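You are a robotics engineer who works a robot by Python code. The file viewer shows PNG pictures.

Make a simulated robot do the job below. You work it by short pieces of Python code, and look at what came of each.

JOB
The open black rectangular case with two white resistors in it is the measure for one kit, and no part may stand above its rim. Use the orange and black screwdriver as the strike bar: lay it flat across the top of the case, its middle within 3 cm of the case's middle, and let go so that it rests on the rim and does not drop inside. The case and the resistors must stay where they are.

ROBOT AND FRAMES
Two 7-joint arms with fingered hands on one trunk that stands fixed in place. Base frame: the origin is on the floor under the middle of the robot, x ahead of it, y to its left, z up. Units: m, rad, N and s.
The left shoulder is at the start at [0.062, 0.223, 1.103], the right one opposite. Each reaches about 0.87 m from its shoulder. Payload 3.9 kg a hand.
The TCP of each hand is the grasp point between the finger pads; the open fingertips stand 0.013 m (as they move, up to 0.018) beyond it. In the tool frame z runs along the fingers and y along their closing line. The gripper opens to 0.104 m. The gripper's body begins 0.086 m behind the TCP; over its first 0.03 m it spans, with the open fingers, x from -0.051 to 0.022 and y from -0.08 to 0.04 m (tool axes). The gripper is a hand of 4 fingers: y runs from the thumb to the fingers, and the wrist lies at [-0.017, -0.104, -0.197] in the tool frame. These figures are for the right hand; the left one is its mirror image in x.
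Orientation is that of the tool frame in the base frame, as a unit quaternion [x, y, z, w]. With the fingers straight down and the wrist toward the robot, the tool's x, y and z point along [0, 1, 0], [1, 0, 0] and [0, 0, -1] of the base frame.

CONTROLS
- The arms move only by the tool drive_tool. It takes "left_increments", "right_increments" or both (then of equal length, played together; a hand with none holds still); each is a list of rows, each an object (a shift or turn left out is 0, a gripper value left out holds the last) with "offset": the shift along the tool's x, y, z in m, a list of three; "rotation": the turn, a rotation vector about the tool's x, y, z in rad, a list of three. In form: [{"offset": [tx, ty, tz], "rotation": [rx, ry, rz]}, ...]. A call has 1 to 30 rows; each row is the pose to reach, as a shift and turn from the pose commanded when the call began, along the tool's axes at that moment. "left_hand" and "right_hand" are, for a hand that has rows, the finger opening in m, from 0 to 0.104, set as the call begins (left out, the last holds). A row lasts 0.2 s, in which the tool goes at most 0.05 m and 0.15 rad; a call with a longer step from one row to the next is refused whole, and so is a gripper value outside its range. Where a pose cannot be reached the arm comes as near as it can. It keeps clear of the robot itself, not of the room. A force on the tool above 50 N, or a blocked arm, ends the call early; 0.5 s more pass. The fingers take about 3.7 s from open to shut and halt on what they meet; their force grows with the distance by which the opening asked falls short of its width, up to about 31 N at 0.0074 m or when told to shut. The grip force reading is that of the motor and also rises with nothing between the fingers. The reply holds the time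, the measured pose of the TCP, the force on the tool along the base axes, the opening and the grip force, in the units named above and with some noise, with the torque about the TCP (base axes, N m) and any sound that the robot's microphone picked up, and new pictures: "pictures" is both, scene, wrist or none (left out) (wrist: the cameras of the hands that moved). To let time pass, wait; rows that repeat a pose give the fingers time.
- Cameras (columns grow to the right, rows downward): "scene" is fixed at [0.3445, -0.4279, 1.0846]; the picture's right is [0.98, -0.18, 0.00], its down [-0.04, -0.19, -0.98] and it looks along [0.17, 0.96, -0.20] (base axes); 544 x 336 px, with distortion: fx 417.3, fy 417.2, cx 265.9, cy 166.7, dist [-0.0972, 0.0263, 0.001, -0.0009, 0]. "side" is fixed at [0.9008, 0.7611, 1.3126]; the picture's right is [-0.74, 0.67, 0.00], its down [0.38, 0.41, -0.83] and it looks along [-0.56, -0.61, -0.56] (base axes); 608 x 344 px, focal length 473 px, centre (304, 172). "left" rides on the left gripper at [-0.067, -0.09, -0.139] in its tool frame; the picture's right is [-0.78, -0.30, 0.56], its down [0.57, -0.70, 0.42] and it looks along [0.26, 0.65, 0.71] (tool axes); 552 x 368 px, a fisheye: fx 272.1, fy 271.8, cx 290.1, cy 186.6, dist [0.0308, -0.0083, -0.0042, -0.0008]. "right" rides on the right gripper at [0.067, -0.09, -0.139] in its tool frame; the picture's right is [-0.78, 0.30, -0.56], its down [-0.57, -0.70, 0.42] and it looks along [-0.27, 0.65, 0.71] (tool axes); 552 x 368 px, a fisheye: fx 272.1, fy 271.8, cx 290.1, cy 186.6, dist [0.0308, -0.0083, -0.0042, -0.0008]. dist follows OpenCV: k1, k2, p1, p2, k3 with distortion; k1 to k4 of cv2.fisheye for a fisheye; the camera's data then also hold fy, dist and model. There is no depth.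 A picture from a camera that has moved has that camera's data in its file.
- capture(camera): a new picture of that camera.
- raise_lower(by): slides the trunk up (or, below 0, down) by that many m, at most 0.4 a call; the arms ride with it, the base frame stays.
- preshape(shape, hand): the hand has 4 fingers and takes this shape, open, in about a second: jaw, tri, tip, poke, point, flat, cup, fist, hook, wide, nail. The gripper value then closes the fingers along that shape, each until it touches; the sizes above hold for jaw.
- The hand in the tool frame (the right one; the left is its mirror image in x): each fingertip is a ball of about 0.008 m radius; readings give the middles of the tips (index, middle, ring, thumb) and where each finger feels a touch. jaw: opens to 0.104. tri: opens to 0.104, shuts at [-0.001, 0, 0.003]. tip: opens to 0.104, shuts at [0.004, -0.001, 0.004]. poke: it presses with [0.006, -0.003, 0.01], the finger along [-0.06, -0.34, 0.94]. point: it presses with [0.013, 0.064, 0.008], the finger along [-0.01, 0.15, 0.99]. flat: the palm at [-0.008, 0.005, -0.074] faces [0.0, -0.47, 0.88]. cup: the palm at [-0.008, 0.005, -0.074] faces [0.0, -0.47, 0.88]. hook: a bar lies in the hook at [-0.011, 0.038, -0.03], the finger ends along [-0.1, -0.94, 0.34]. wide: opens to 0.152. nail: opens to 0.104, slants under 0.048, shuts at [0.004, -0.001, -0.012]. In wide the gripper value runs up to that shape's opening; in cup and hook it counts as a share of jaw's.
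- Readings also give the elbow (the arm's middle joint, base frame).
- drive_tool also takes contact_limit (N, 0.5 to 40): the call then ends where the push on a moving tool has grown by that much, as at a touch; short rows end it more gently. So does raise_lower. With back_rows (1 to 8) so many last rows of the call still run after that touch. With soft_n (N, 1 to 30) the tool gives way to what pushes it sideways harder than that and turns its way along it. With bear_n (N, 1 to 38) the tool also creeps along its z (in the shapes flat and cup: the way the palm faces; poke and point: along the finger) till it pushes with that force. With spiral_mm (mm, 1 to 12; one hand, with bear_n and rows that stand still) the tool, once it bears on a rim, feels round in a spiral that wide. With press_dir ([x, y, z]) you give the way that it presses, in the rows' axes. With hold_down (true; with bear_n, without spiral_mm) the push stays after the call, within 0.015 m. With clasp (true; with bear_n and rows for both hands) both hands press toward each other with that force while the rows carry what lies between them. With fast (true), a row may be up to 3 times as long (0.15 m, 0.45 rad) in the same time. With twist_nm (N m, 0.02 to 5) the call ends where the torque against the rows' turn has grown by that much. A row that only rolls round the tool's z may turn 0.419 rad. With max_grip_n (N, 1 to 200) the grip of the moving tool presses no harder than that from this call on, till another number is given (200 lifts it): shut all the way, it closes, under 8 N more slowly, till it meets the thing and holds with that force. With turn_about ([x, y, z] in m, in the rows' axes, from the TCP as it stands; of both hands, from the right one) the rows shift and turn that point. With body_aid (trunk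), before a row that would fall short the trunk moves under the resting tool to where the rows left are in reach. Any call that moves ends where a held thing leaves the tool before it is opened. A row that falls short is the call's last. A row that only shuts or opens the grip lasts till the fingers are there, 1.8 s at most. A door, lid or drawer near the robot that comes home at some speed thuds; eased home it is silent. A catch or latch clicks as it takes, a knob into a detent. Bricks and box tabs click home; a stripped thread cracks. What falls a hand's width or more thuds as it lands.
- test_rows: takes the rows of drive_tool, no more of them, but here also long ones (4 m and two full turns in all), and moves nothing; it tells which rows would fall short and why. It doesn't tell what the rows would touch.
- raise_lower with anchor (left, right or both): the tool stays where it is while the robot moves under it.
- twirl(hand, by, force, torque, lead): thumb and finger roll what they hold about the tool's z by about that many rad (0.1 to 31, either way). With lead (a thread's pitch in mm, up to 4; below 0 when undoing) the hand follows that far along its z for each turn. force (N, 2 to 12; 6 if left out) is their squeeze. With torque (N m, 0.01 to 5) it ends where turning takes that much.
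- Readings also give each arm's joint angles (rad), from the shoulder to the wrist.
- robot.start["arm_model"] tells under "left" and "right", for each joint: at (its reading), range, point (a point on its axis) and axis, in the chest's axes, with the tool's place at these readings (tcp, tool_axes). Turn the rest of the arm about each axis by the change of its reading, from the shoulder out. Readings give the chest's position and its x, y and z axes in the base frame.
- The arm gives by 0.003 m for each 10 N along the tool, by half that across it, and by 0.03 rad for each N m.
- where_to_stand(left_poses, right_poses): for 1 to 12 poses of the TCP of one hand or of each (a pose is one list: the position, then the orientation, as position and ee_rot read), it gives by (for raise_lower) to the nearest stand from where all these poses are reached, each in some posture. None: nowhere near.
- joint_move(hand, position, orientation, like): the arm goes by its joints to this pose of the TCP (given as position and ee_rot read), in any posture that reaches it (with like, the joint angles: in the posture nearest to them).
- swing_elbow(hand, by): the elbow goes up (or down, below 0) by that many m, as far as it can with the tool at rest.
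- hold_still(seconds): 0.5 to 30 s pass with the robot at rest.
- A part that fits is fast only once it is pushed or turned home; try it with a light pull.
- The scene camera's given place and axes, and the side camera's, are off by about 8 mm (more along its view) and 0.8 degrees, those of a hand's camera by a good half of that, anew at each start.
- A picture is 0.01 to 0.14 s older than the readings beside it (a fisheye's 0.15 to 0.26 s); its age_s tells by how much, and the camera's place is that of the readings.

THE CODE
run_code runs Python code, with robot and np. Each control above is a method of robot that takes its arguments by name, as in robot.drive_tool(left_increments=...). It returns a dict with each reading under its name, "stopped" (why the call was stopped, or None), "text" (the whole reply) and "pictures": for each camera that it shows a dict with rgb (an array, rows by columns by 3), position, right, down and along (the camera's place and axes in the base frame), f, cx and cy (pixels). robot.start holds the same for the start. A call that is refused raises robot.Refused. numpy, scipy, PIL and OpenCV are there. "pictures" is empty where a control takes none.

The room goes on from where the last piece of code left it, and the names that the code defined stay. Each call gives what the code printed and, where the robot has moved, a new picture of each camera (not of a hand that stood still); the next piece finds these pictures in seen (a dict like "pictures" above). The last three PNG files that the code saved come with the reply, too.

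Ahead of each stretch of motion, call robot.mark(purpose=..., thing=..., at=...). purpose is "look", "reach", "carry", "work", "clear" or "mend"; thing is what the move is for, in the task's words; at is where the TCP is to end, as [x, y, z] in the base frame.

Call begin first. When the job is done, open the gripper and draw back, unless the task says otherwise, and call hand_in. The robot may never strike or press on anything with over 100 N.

Request:
begin()

```text
The code runs in /workdir/runs/start0.
clock: 0.0
left_position: [0.3577, 0.5103, 0.9927]
left_ee_rot: [0.707, 0.708, -0.001, 0.0]
left_contact_force: [0.1, 0.6, -0.4]
left_wrist_torque: [-0.02, 0.03, 0.01]
left_gripper_width: 0.1035
left_grasp_force: 0.0
left_shape: jaw
left_fingertips: [[-0.0125, 0.0584, 0.0038], [0.0114, 0.0601, 0.0041], [0.0347, 0.0597, 0.0003], [0.0001, -0.0595, 0.0011]]
left_joint angles: [-0.415, 0.941, 0.986, 2.29, 1.34, -1.653, 0.093]
left_elbow: [-0.0101, 0.4671, 0.9649]
right_position: [0.5075, 0.1006, 0.9739]
right_ee_rot: [0.707, 0.708, -0.001, 0.0]
right_contact_force: [-0.2, 0.1, 0.1]
right_wrist_torque: [-0.01, -0.01, 0.0]
right_gripper_width: 0.1036
right_grasp_force: 0.0
right_shape: jaw
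right_fingertips: [[0.012, 0.06, 0.0033], [-0.0109, 0.0595, 0.0041], [-0.0341, 0.0596, -0.0008], [-0.0004, -0.0599, 0.0002]]
right_joint angles: [1.573, 0.553, -1.101, 1.663, -2.117, 1.625, -1.78]
right_elbow: [0.3784, -0.2576, 1.1466]
trunk travel left (down, up): [-0.554, 0.386]
chest position: [0.0013, -0.0006, 1.1012]
chest axes: [[1.0, 0.0004, -0.0001], [-0.0004, 1.0, -0.0002], [0.0001, 0.0002, 1.0]]
at 0 s; pictures: scene, right, left, side
```

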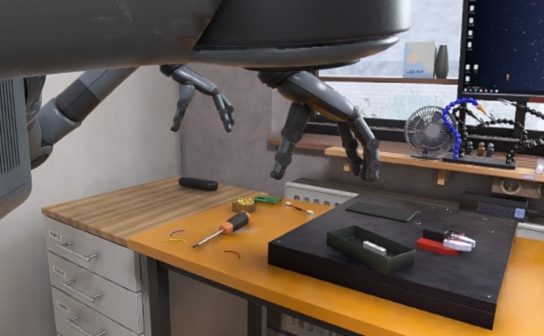

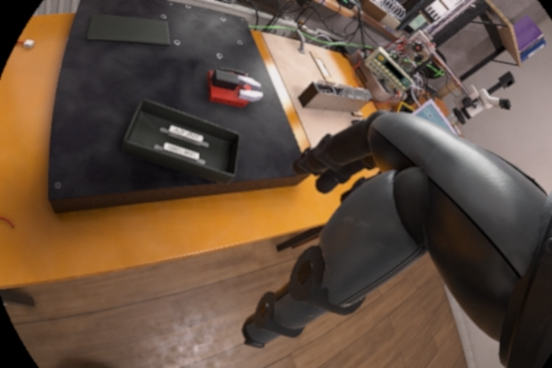

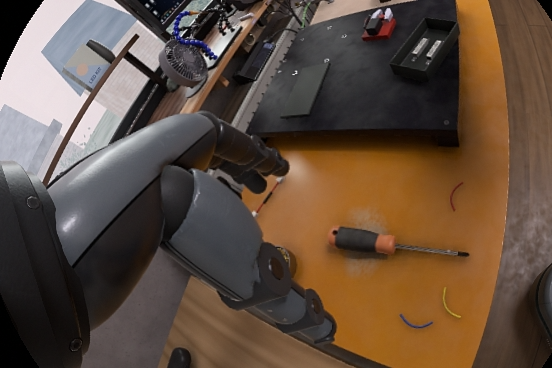

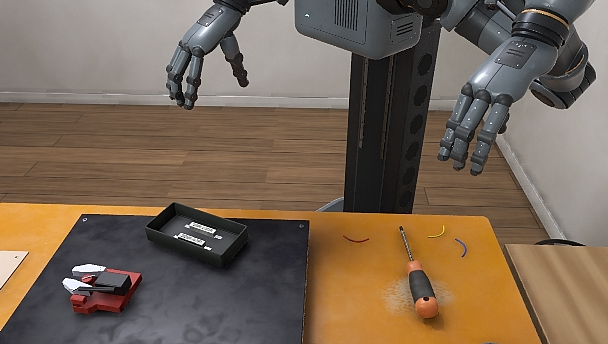

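```python
import cv2, json
from PIL import Image
S=robot.start
print(S.keys())
for k,p in S['pictures'].items():
    print(k,{a:(b if a!='rgb' else b.shape) for a,b in p.items()})
    Image.fromarray(p['rgb']).resize((p['rgb'].shape[1]*3,p['rgb'].shape[0]*3),Image.LANCZOS).save(f'{k}0.png')
print(S['arm_model'])
```

```text
dict_keys(['stopped', 'text', 'clock', 'left_position', 'left_ee_rot', 'left_contact_force', 'left_wrist_torque', 'left_gripper_width', 'left_grasp_force', 'left_shape', 'left_fingertips', 'left_joint angles', 'left_elbow', 'right_position', 'right_ee_rot', 'right_contact_force', 'right_wrist_torque', 'right_gripper_width', 'right_grasp_force', 'right_shape', 'right_fingertips', 'right_joint angles', 'right_elbow', 'trunk travel left (down, up)', 'chest position', 'chest axes', 'pictures', 'arm_model'])
scene {'position': array([ 0.3445, -0.4279,  1.0846]), 'right': array([ 0.984 , -0.1779,  0.    ]), 'down': array([-0.0351, -0.194 , -0.9804]), 'along': array([ 0.1744,  0.9647, -0.1971]), 'f': 417.3, 'cx': 265.9, 'cy': 166.7, 'fy': 417.2, 'dist': array([-0.0972,  0.0263,  0.001 , -0.0009,  0.    ]), 'model': 'radial', 'age_s': 0.041, 'rgb': (336, 544, 3)}
right {'position': array([0.4185, 0.1683, 1.1151]), 'right': array([ 0.2973, -0.7761,  0.5562]), 'down': array([-0.7015, -0.5727, -0.4242]), 'along': array([ 0.6478, -0.2641, -0.7146]), 'f': 272.1, 'cx': 290.1, 'cy': 186.6, 'fy': 271.8, 'dist': array([ 0.0308, -0.0083, -0.0042, -0.0008]), 'model': 'fisheye', 'age_s': 0.257, 'rgb': (368, 552, 3)}
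left {'position': array([0.2684, 0.4423, 1.1319]), 'right': array([-0.2952, -0.7753, -0.5583]), 'down': array([-0.702 ,  0.5724, -0.4236]), 'along': array([ 0.648 ,  0.2668, -0.7133]), 'f': 272.1, 'cx': 290.1, 'cy': 186.6, 'fy': 271.8, 'dist': array([ 0.0308, -0.0083, -0.0042, -0.0008]), 'model': 'fisheye', 'age_s': 0.223, 'rgb': (368, 552, 3)}
side {'position': array([0.9008, 0.7611, 1.3126]), 'right': array([-0.7393,  0.6734,  0.    ]), 'down': array([ 0.3755,  0.4123, -0.8301]), 'along': array([-0.559 , -0.6137, -0.5576]), 'f': 472.6, 'cx': 304.0, 'cy': 172.0, 'age_s': 0.071, 'rgb': (344, 608, 3)}
{'left': {'at': [-0.41539, 0.94091, 0.98681, 2.2904, 1.34059, -1.6523, 0.09198], 'range': [[-1.15192, 2.96706], [-0.40143, 2.56563], [-2.56563, 2.56563], [0.03491, 2.51327], [-2.86234, 2.86234], [-2.00713, 2.00713], [-3.00197, 3.00197]], 'point': [[0.0699, 0.1533, 0.0001], [0.0616, 0.2223, 0.0018], [0.0335, 0.2907, -0.0437], [-0.0109, 0.4672, -0.1371], [0.0768, 0.4861, -0.0684], [0.2537, 0.5263, 0.0885], [0.2868, 0.5264, 0.0445]], 'axis': [[0.0, -0.9553, -0.2957], [0.915, 0.1193, -0.3854], [0.3234, -0.7881, 0.5238], [0.6303, -0.2335, -0.7404], [-0.744, 0.0909, -0.662], [-0.0722, -0.9958, -0.0557], [-0.6016, -0.0011, 0.7988]], 'slides': [False, False, False, False, False, False, False], 'tcp': [0.3581, 0.5098, -0.1081], 'tool_axes': [[-0.0012, 1.0, 0.0005], [1.0, 0.0012, -0.0003], [-0.0003, 0.0005, -1.0]]}, 'right': {'at': [1.57219, 0.55379, -1.10183, 1.664, -2.11708, 1.6256, -1.78076], 'range': [[-1.15192, 2.96706], [-0.40143, 2.56563], [-2.56563, 2.56563], [0.03491, 2.51327], [-2.86234, 2.86234], [-2.00713, 2.00713], [-3.00197, 3.00197]], 'point': [[0.0699, -0.1537, 0.0001], [0.0904, -0.2172, 0.0197], [0.1744, -0.238, 0.0263], [0.3769, -0.2579, 0.0469], [0.4207, -0.1558, 0.0681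], [0.4033, 0.0833, 0.0711], [0.4364, 0.0834, 0.0271]], 'axis': [[0.0, -0.9554, 0.2953], [0.0016, -0.2953, -0.9554], [0.9679, -0.2395, 0.0757], [-0.115, -0.1545, 0.9813], [0.1324, 0.9766, 0.1693], [-0.7815, 0.2079, -0.5883], [0.6016, 0.0009, -0.7988]], 'slides': [False, False, False, False, False, False, False], 'tcp': [0.5077, 0.1003, -0.1255], 'tool_axes': [[-0.0009, 1.0, 0.0005], [1.0, 0.0009, -0.0003], [-0.0003, 0.0005, -1.0]]}}
at 0 s; pictures: right0.png, left0.png, side0.png
```

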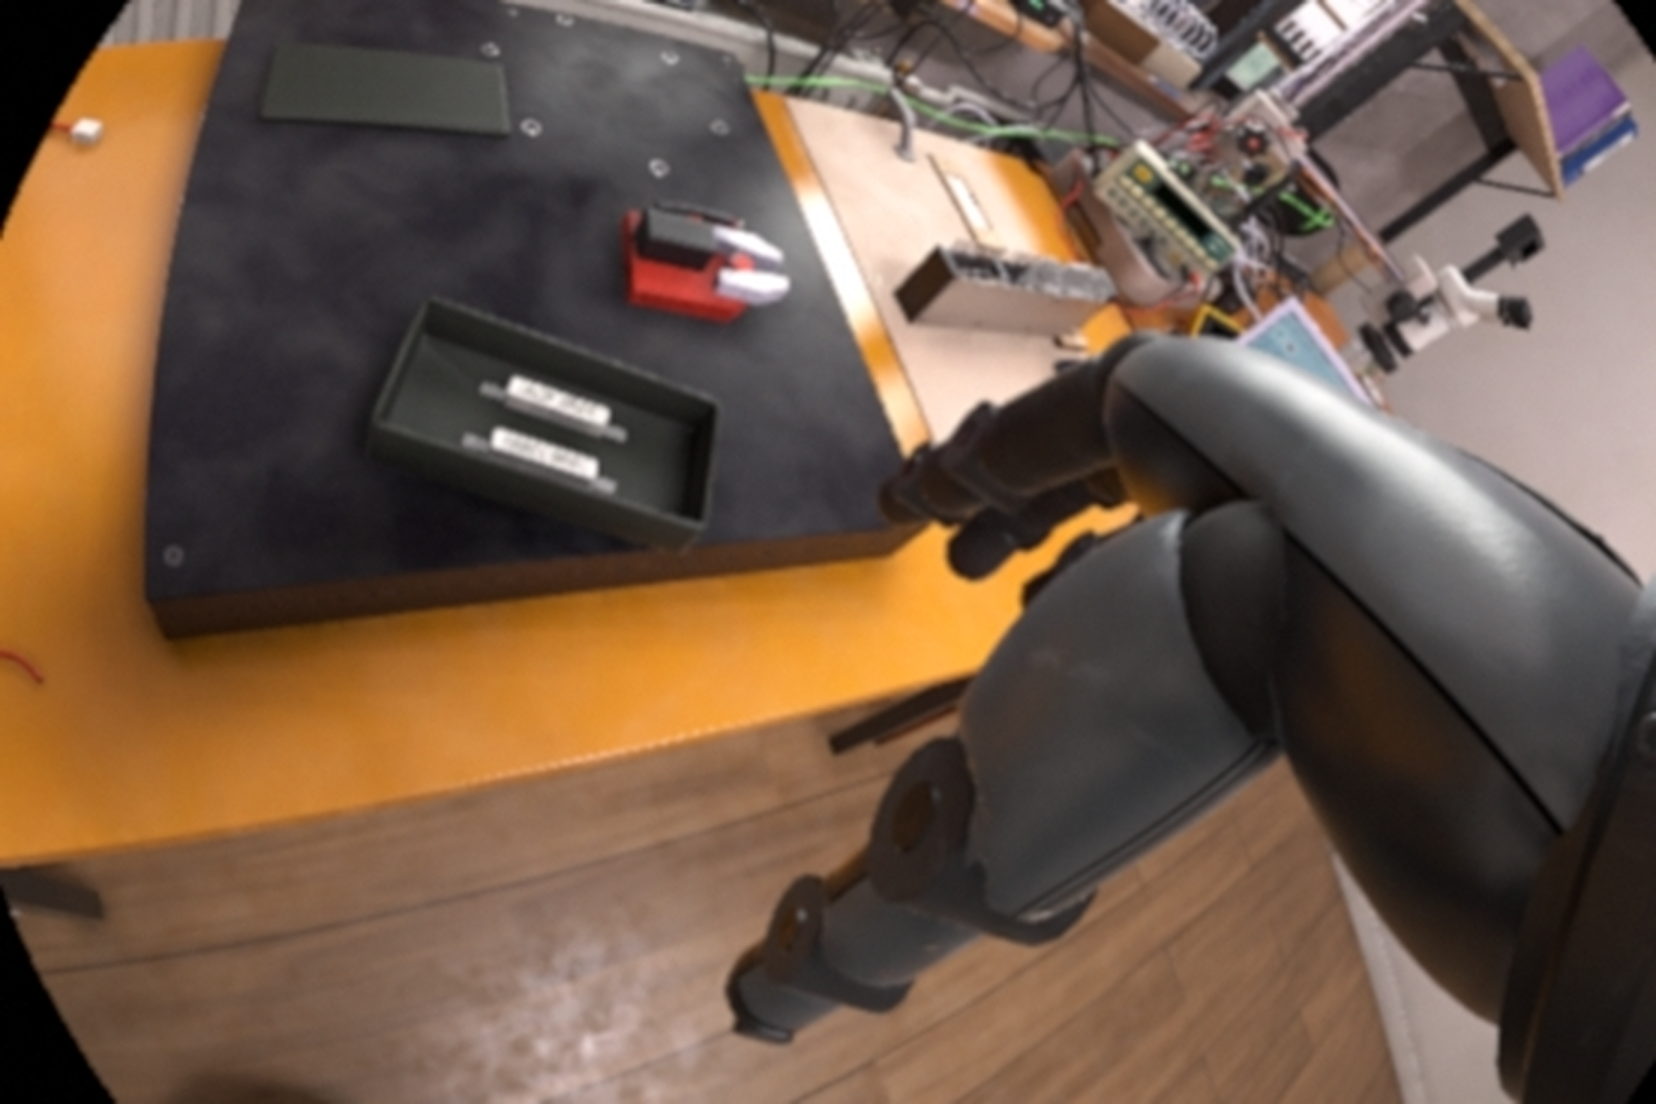

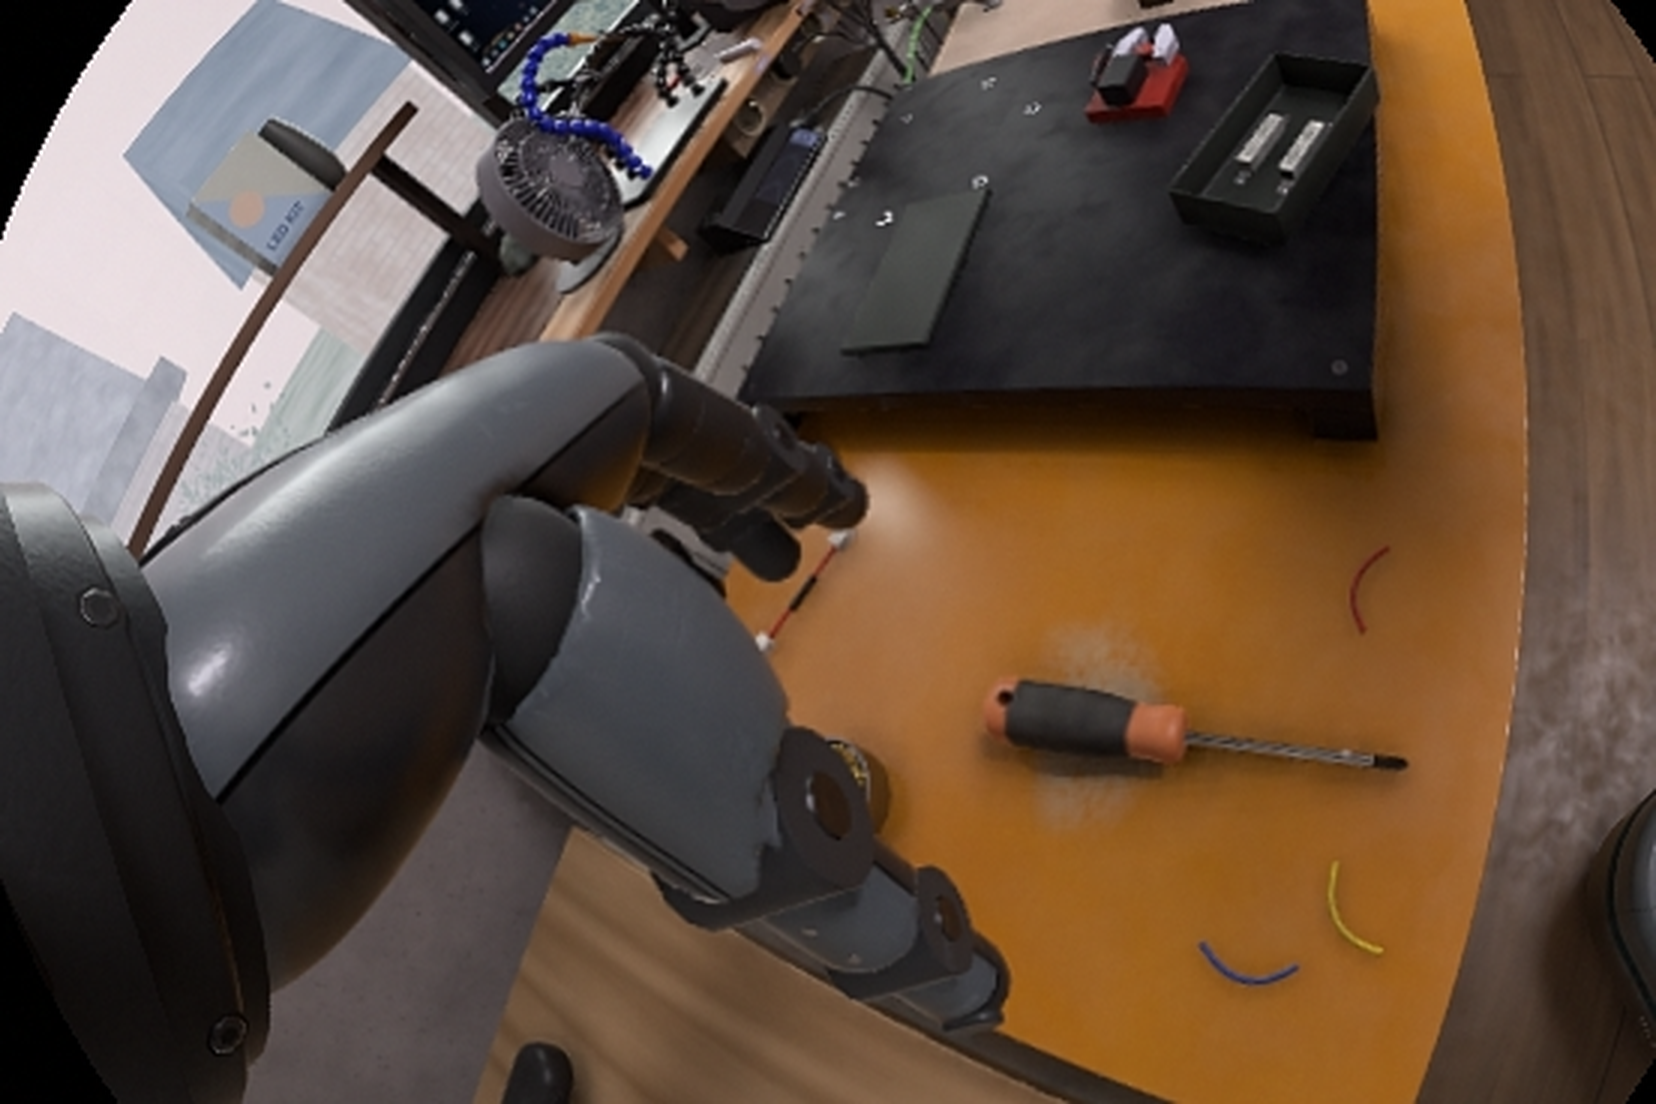

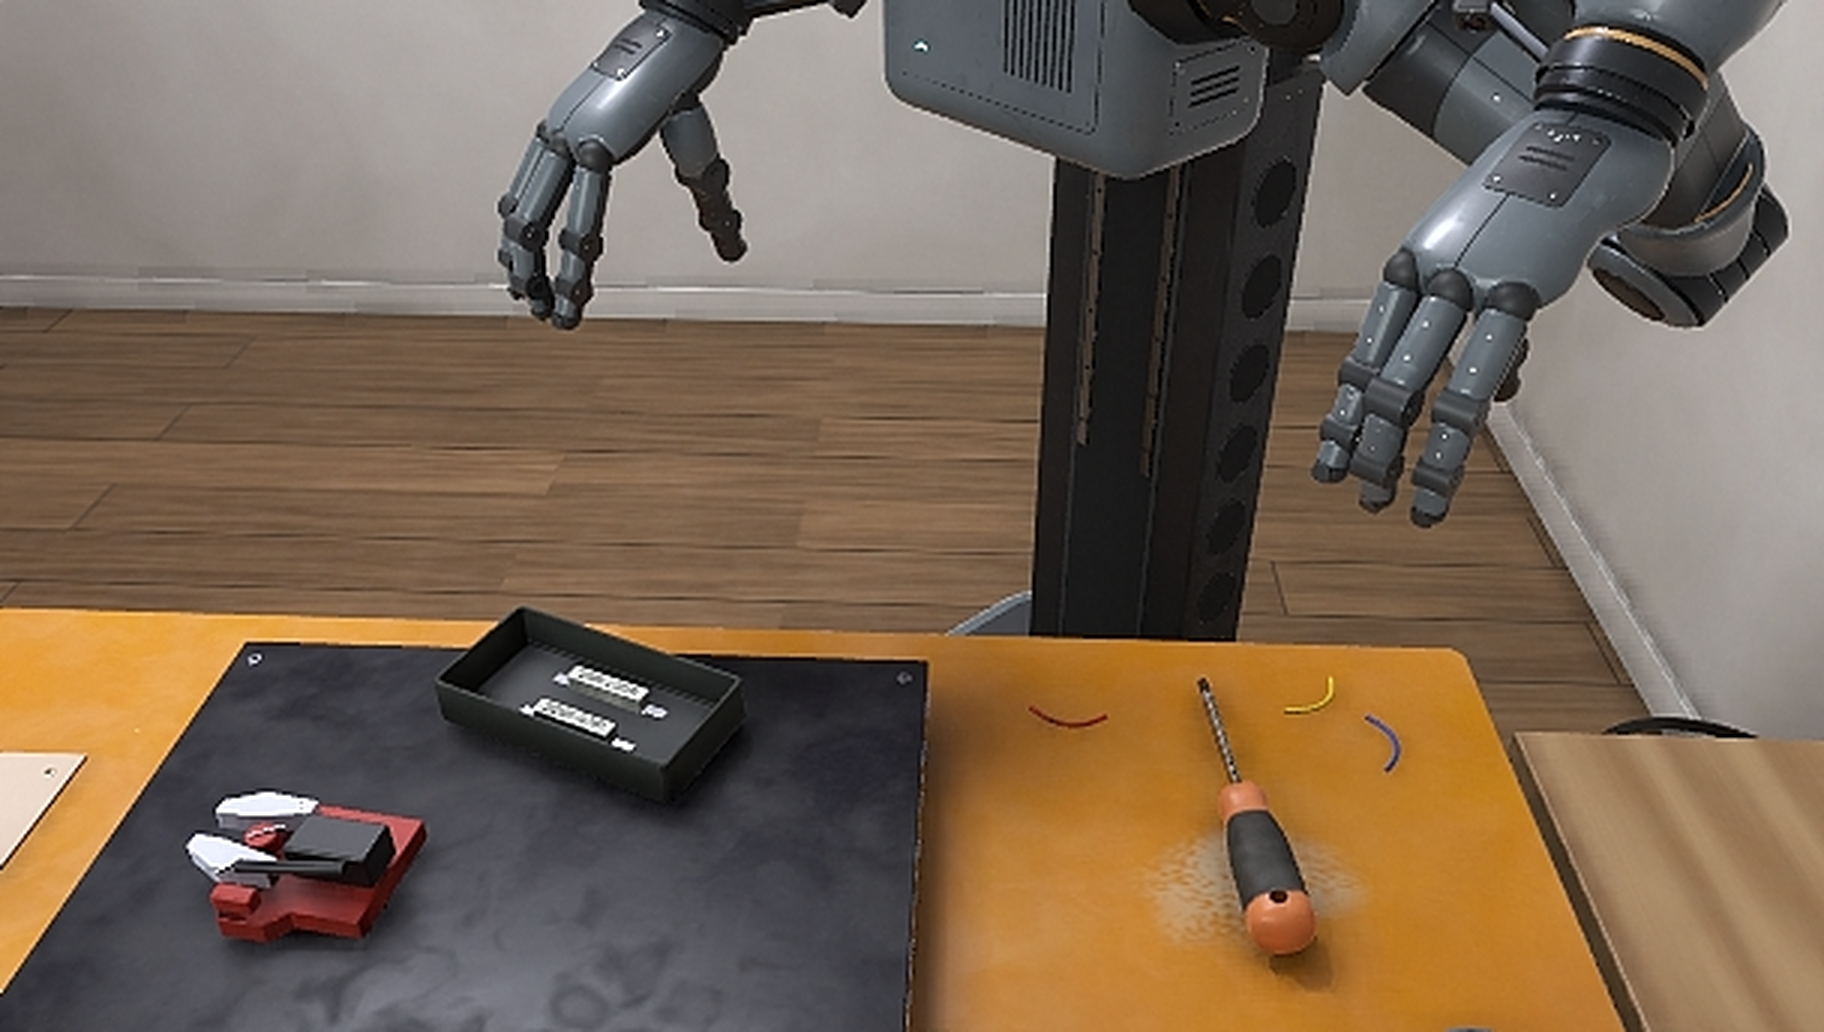

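View /workdir/runs/start0/scene0.png

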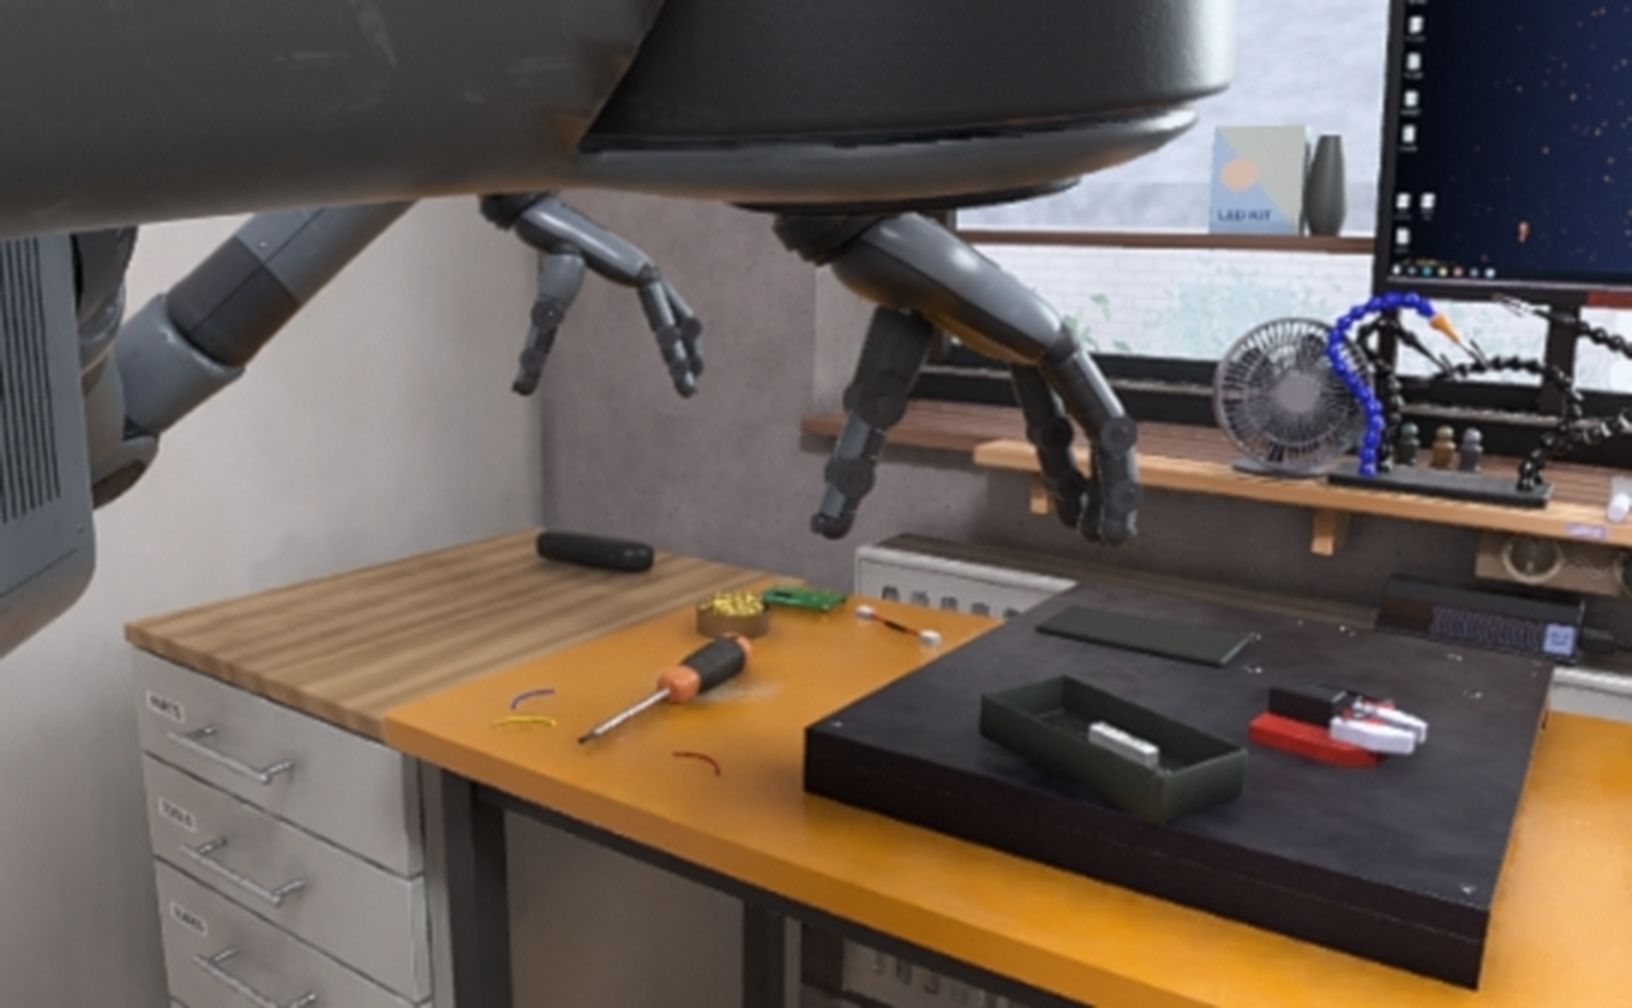

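```python
from PIL import ImageDraw
from scipy.spatial.transform import Rotation as Rot
from scipy.optimize import least_squares
def cap(name,n=4):
    ims=[]
    for i in range(n):
        r=robot.capture(camera=name); p=r['pictures'][name]; ims.append(p['rgb'].astype(float))
    p=dict(p); p['rgb']=np.clip(np.mean(ims,0),0,255).astype(np.uint8); return p
P0={k:cap(k) for k in ['scene','side','left','right']}
def ray(p,u,v):
    K=np.array([[p['f'],0,p['cx']],[0,p.get('fy',p['f']),p['cy']],[0,0,1.]])
    pt=np.array([[[u,v]]],float)
    if p.get('model')=='fisheye': x,y=cv2.fisheye.undistortPoints(pt,K,np.array(p['dist']))[0,0]
    elif 'dist' in p: x,y=cv2.undistortPoints(pt,K,np.array(p['dist']))[0,0]
    else: x,y=(u-p['cx'])/p['f'],(v-p['cy'])/p['f']
    d=x*p['right']+y*p['down']+p['along']; return d/np.linalg.norm(d)
def proj(p,X):
    X=np.atleast_2d(np.array(X,float))-p['position']
    R=np.array([p['right'],p['down'],p['along']]); c=X@R.T
    K=np.array([[p['f'],0,p['cx']],[0,p.get('fy',p['f']),p['cy']],[0,0,1.]])
    if p.get('model')=='fisheye':
        r=np.hypot(c[:,0],c[:,1]); th=np.arctan2(r,c[:,2]); k=p['dist']
        td=th*(1+k[0]*th**2+k[1]*th**4+k[2]*th**6+k[3]*th**8)
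        return np.c_[K[0,0]*td*c[:,0]/r+K[0,2],K[1,1]*td*c[:,1]/r+K[1,2]]
    return cv2.projectPoints(c,np.zeros(3),np.zeros(3),K,np.array(p.get('dist',np.zeros(5)),float))[0][:,0]
def onz(p,u,v,z):
    d=ray(p,u,v); return p['position']+d*(z-p['position'][2])/d[2]
def tri(obs):
    A=np.zeros((3,3));b=np.zeros(3)
    for p,u,v in obs:
        d=ray(p,u,v);M=np.eye(3)-np.outer(d,d);A+=M;b+=M@p['position']
    X=np.linalg.solve(A,b)
    return X,[np.round(proj(p,X)[0]-[u,v],1) for p,u,v in obs]
def crop(p,box,s,name,gamma=1.0,pts=None,step=10):
    x0,y0,x1,y1=box
    a=(255*(p['rgb']/255.)**gamma).astype(np.uint8)
    im=Image.fromarray(a).crop(box).resize(((x1-x0)*s,(y1-y0)*s),Image.BICUBIC)
    d=ImageDraw.Draw(im)
    for x in range((x0//step+1)*step,x1,step):
        X=(x-x0+.5)*s; d.line([X,0,X,8],fill=(0,255,255)); d.text((X-8,10),str(x),fill=(0,255,255))
    for y in range((y0//step+1)*step,y1,step):
        Y=(y-y0+.5)*s; d.line([0,Y,8,Y],fill=(0,255,255)); d.text((10,Y-5),str(y),fill=(0,255,255))
    if pts is not None:
        for u,v in pts:
            X=(u-x0+.5)*s;Y=(v-y0+.5)*s; d.ellipse([X-2,Y-2,X+2,Y+2],fill=(0,255,0))
    im.save(name)
crop(P0['side'],(135,190,265,280),10,'a.png',0.6)
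crop(P0['scene'],(310,210,430,285),10,'b.png',0.6)
crop(P0['left'],(370,5,480,95),10,'c.png',0.6)
```

```text
at 0 s; pictures: a.png, b.png, c.png
```

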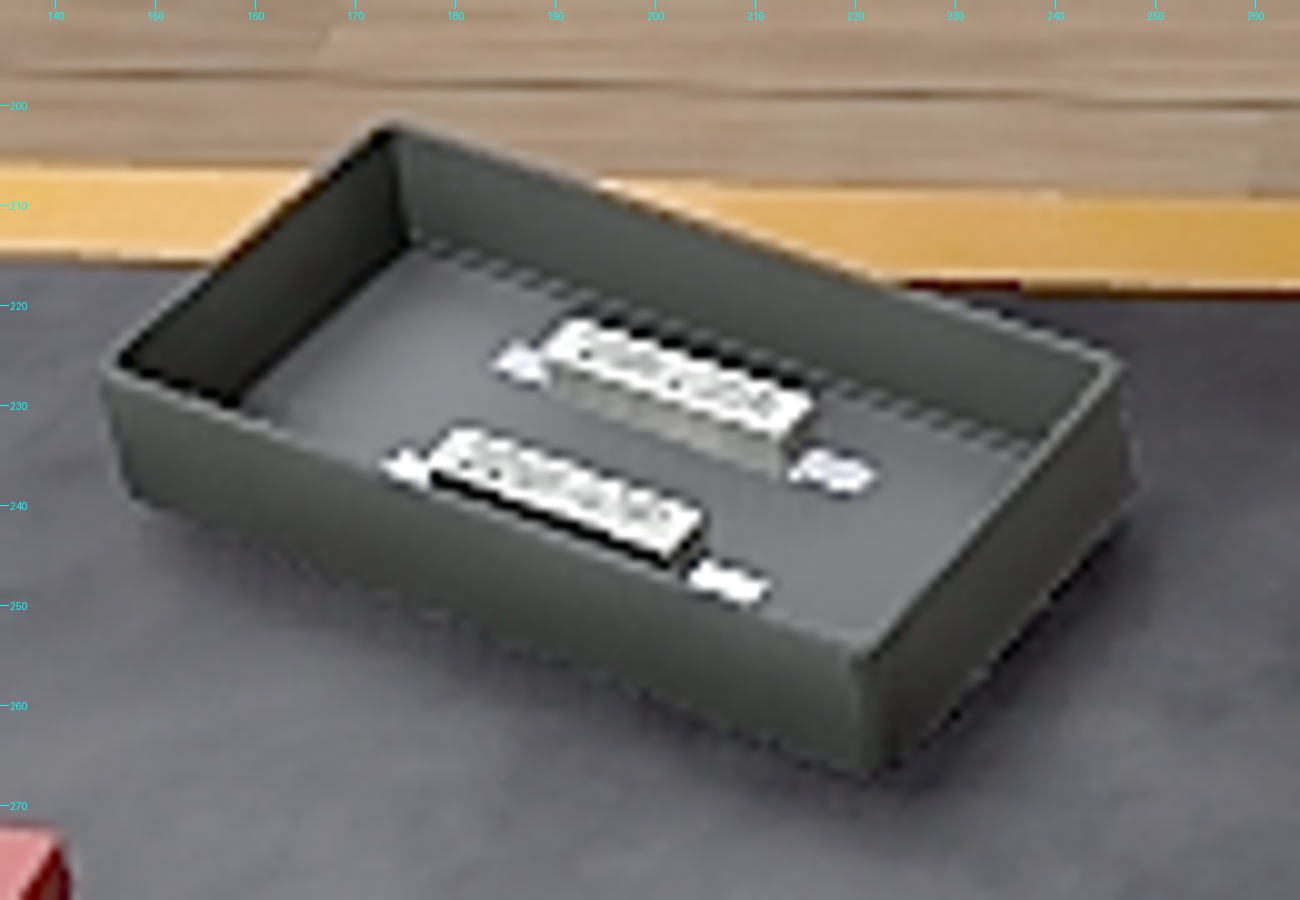

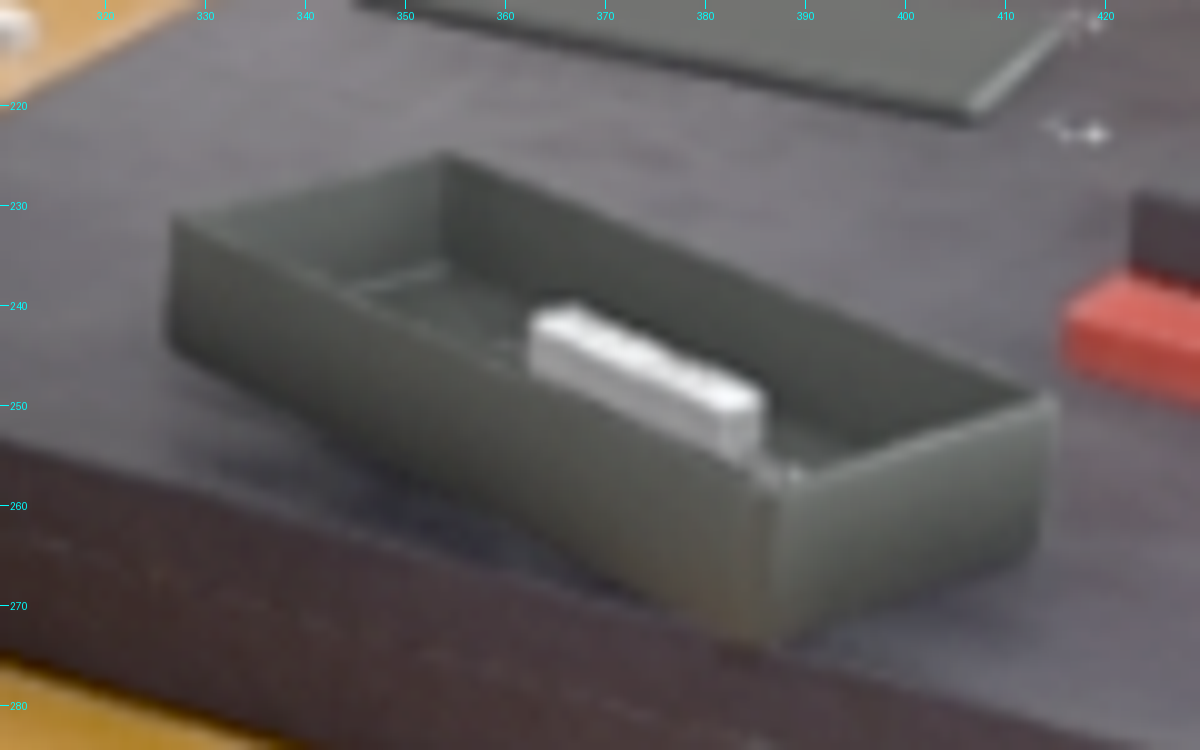

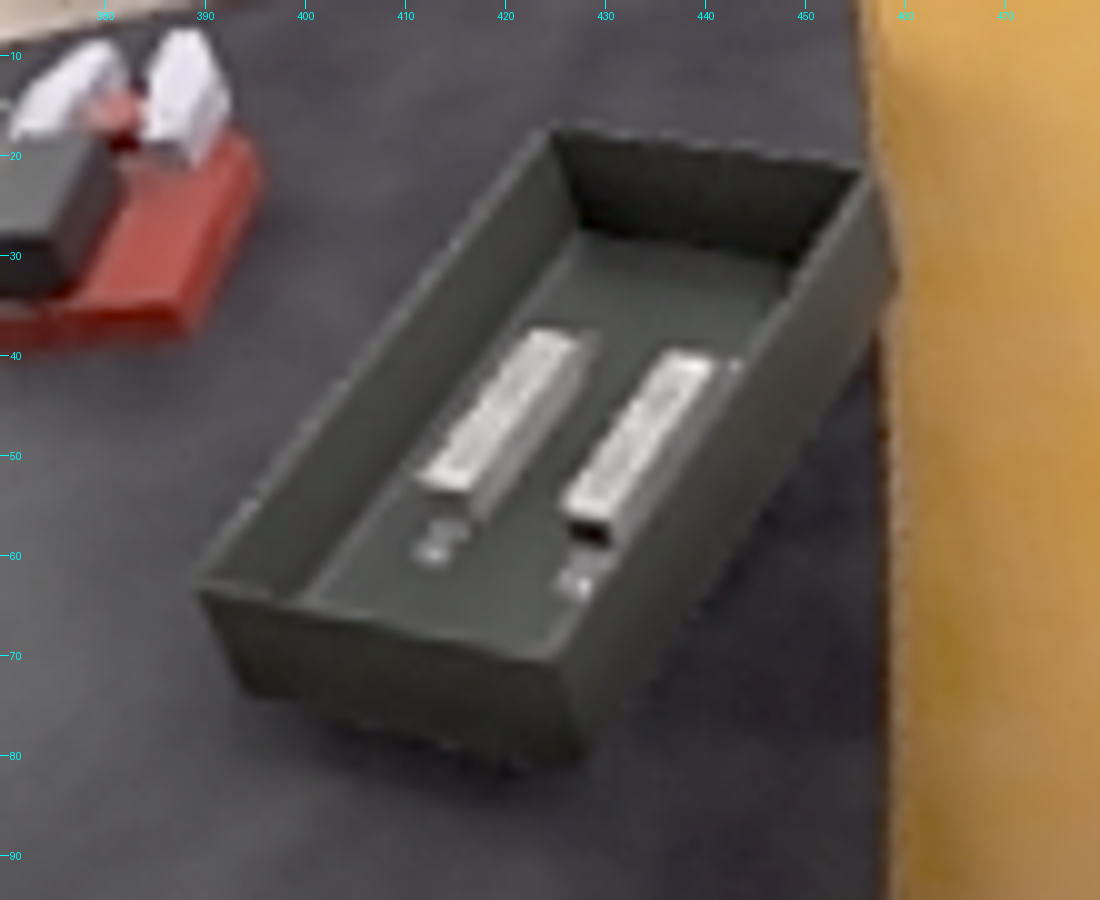

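```python
crop(P0['right'],(115,90,250,190),9,'a.png',0.6)
crop(P0['left'],(320,210,480,275),9,'b.png',0.8)
crop(P0['side'],(380,215,470,330),9,'c.png',0.8)
```

```text
at 0 s; pictures: a.png, b.png, c.png
```

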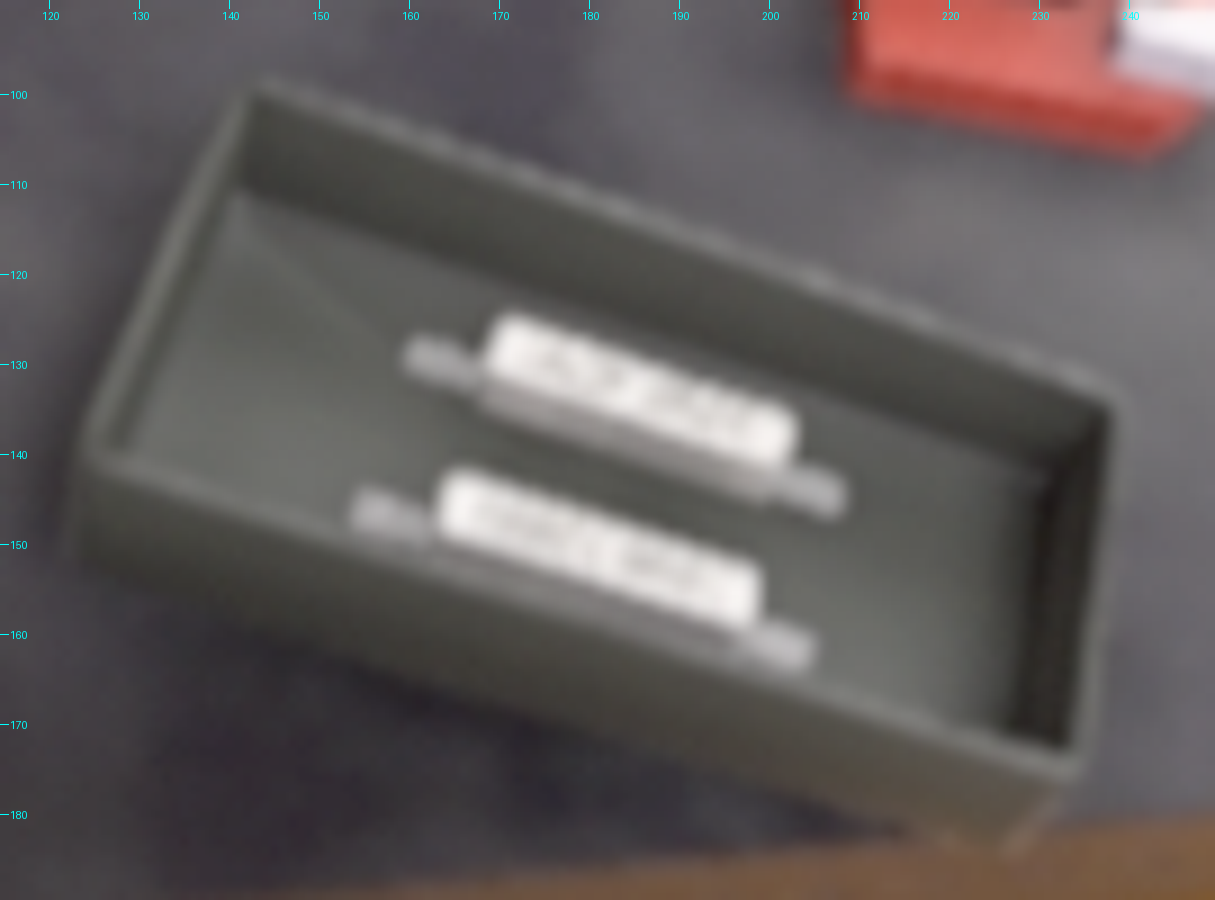

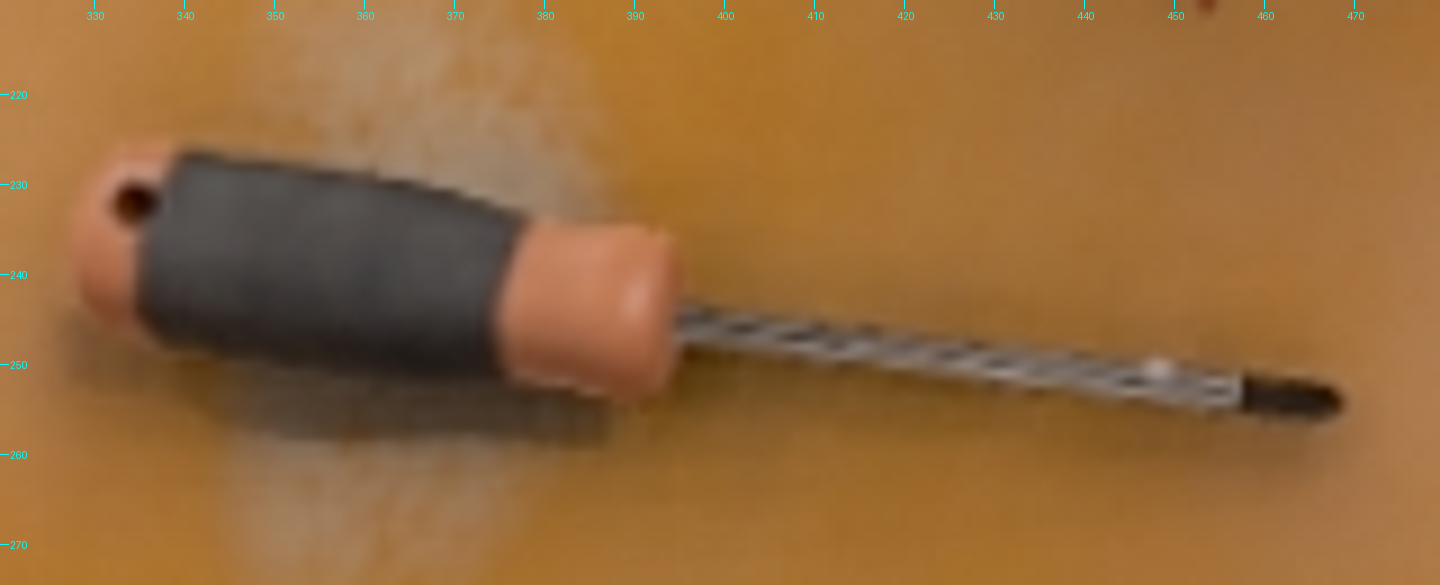

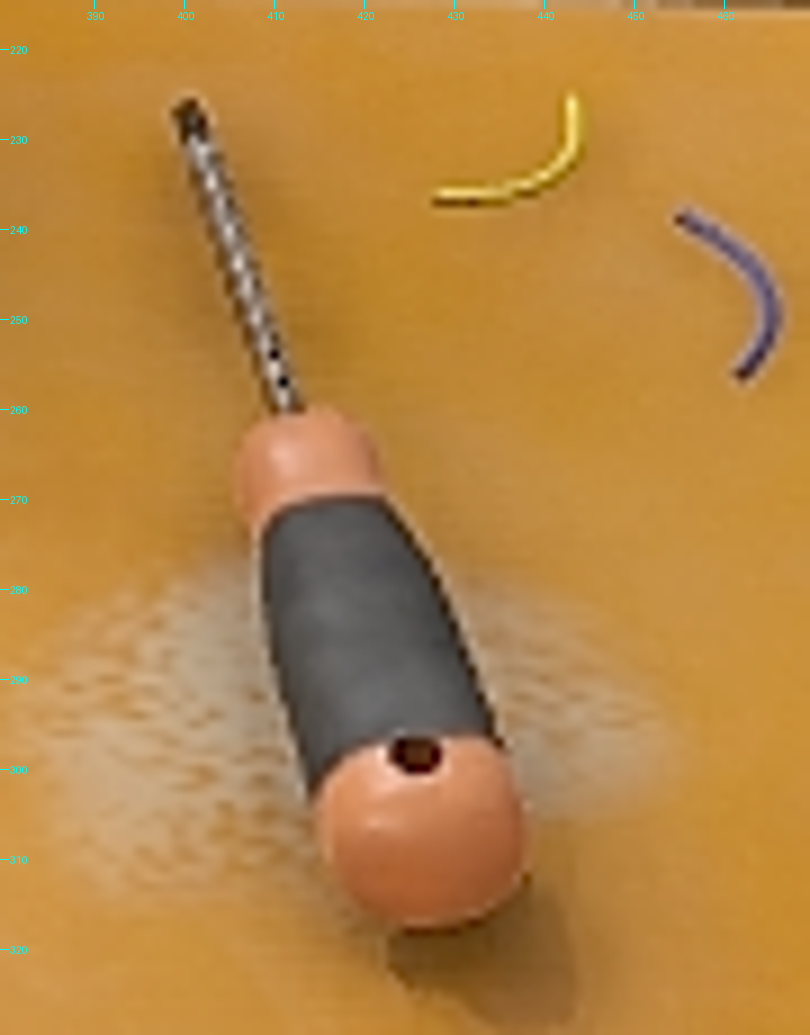

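```python
crop(P0['scene'],(155,190,330,275),8,'a.png',0.8)
crop(P0['left'],(380,100,490,340),5,'b.png',0.7)
crop(P0['side'],(285,205,480,270),8,'c.png',0.7)
```

```text
at 0 s; pictures: a.png, b.png, c.png
```

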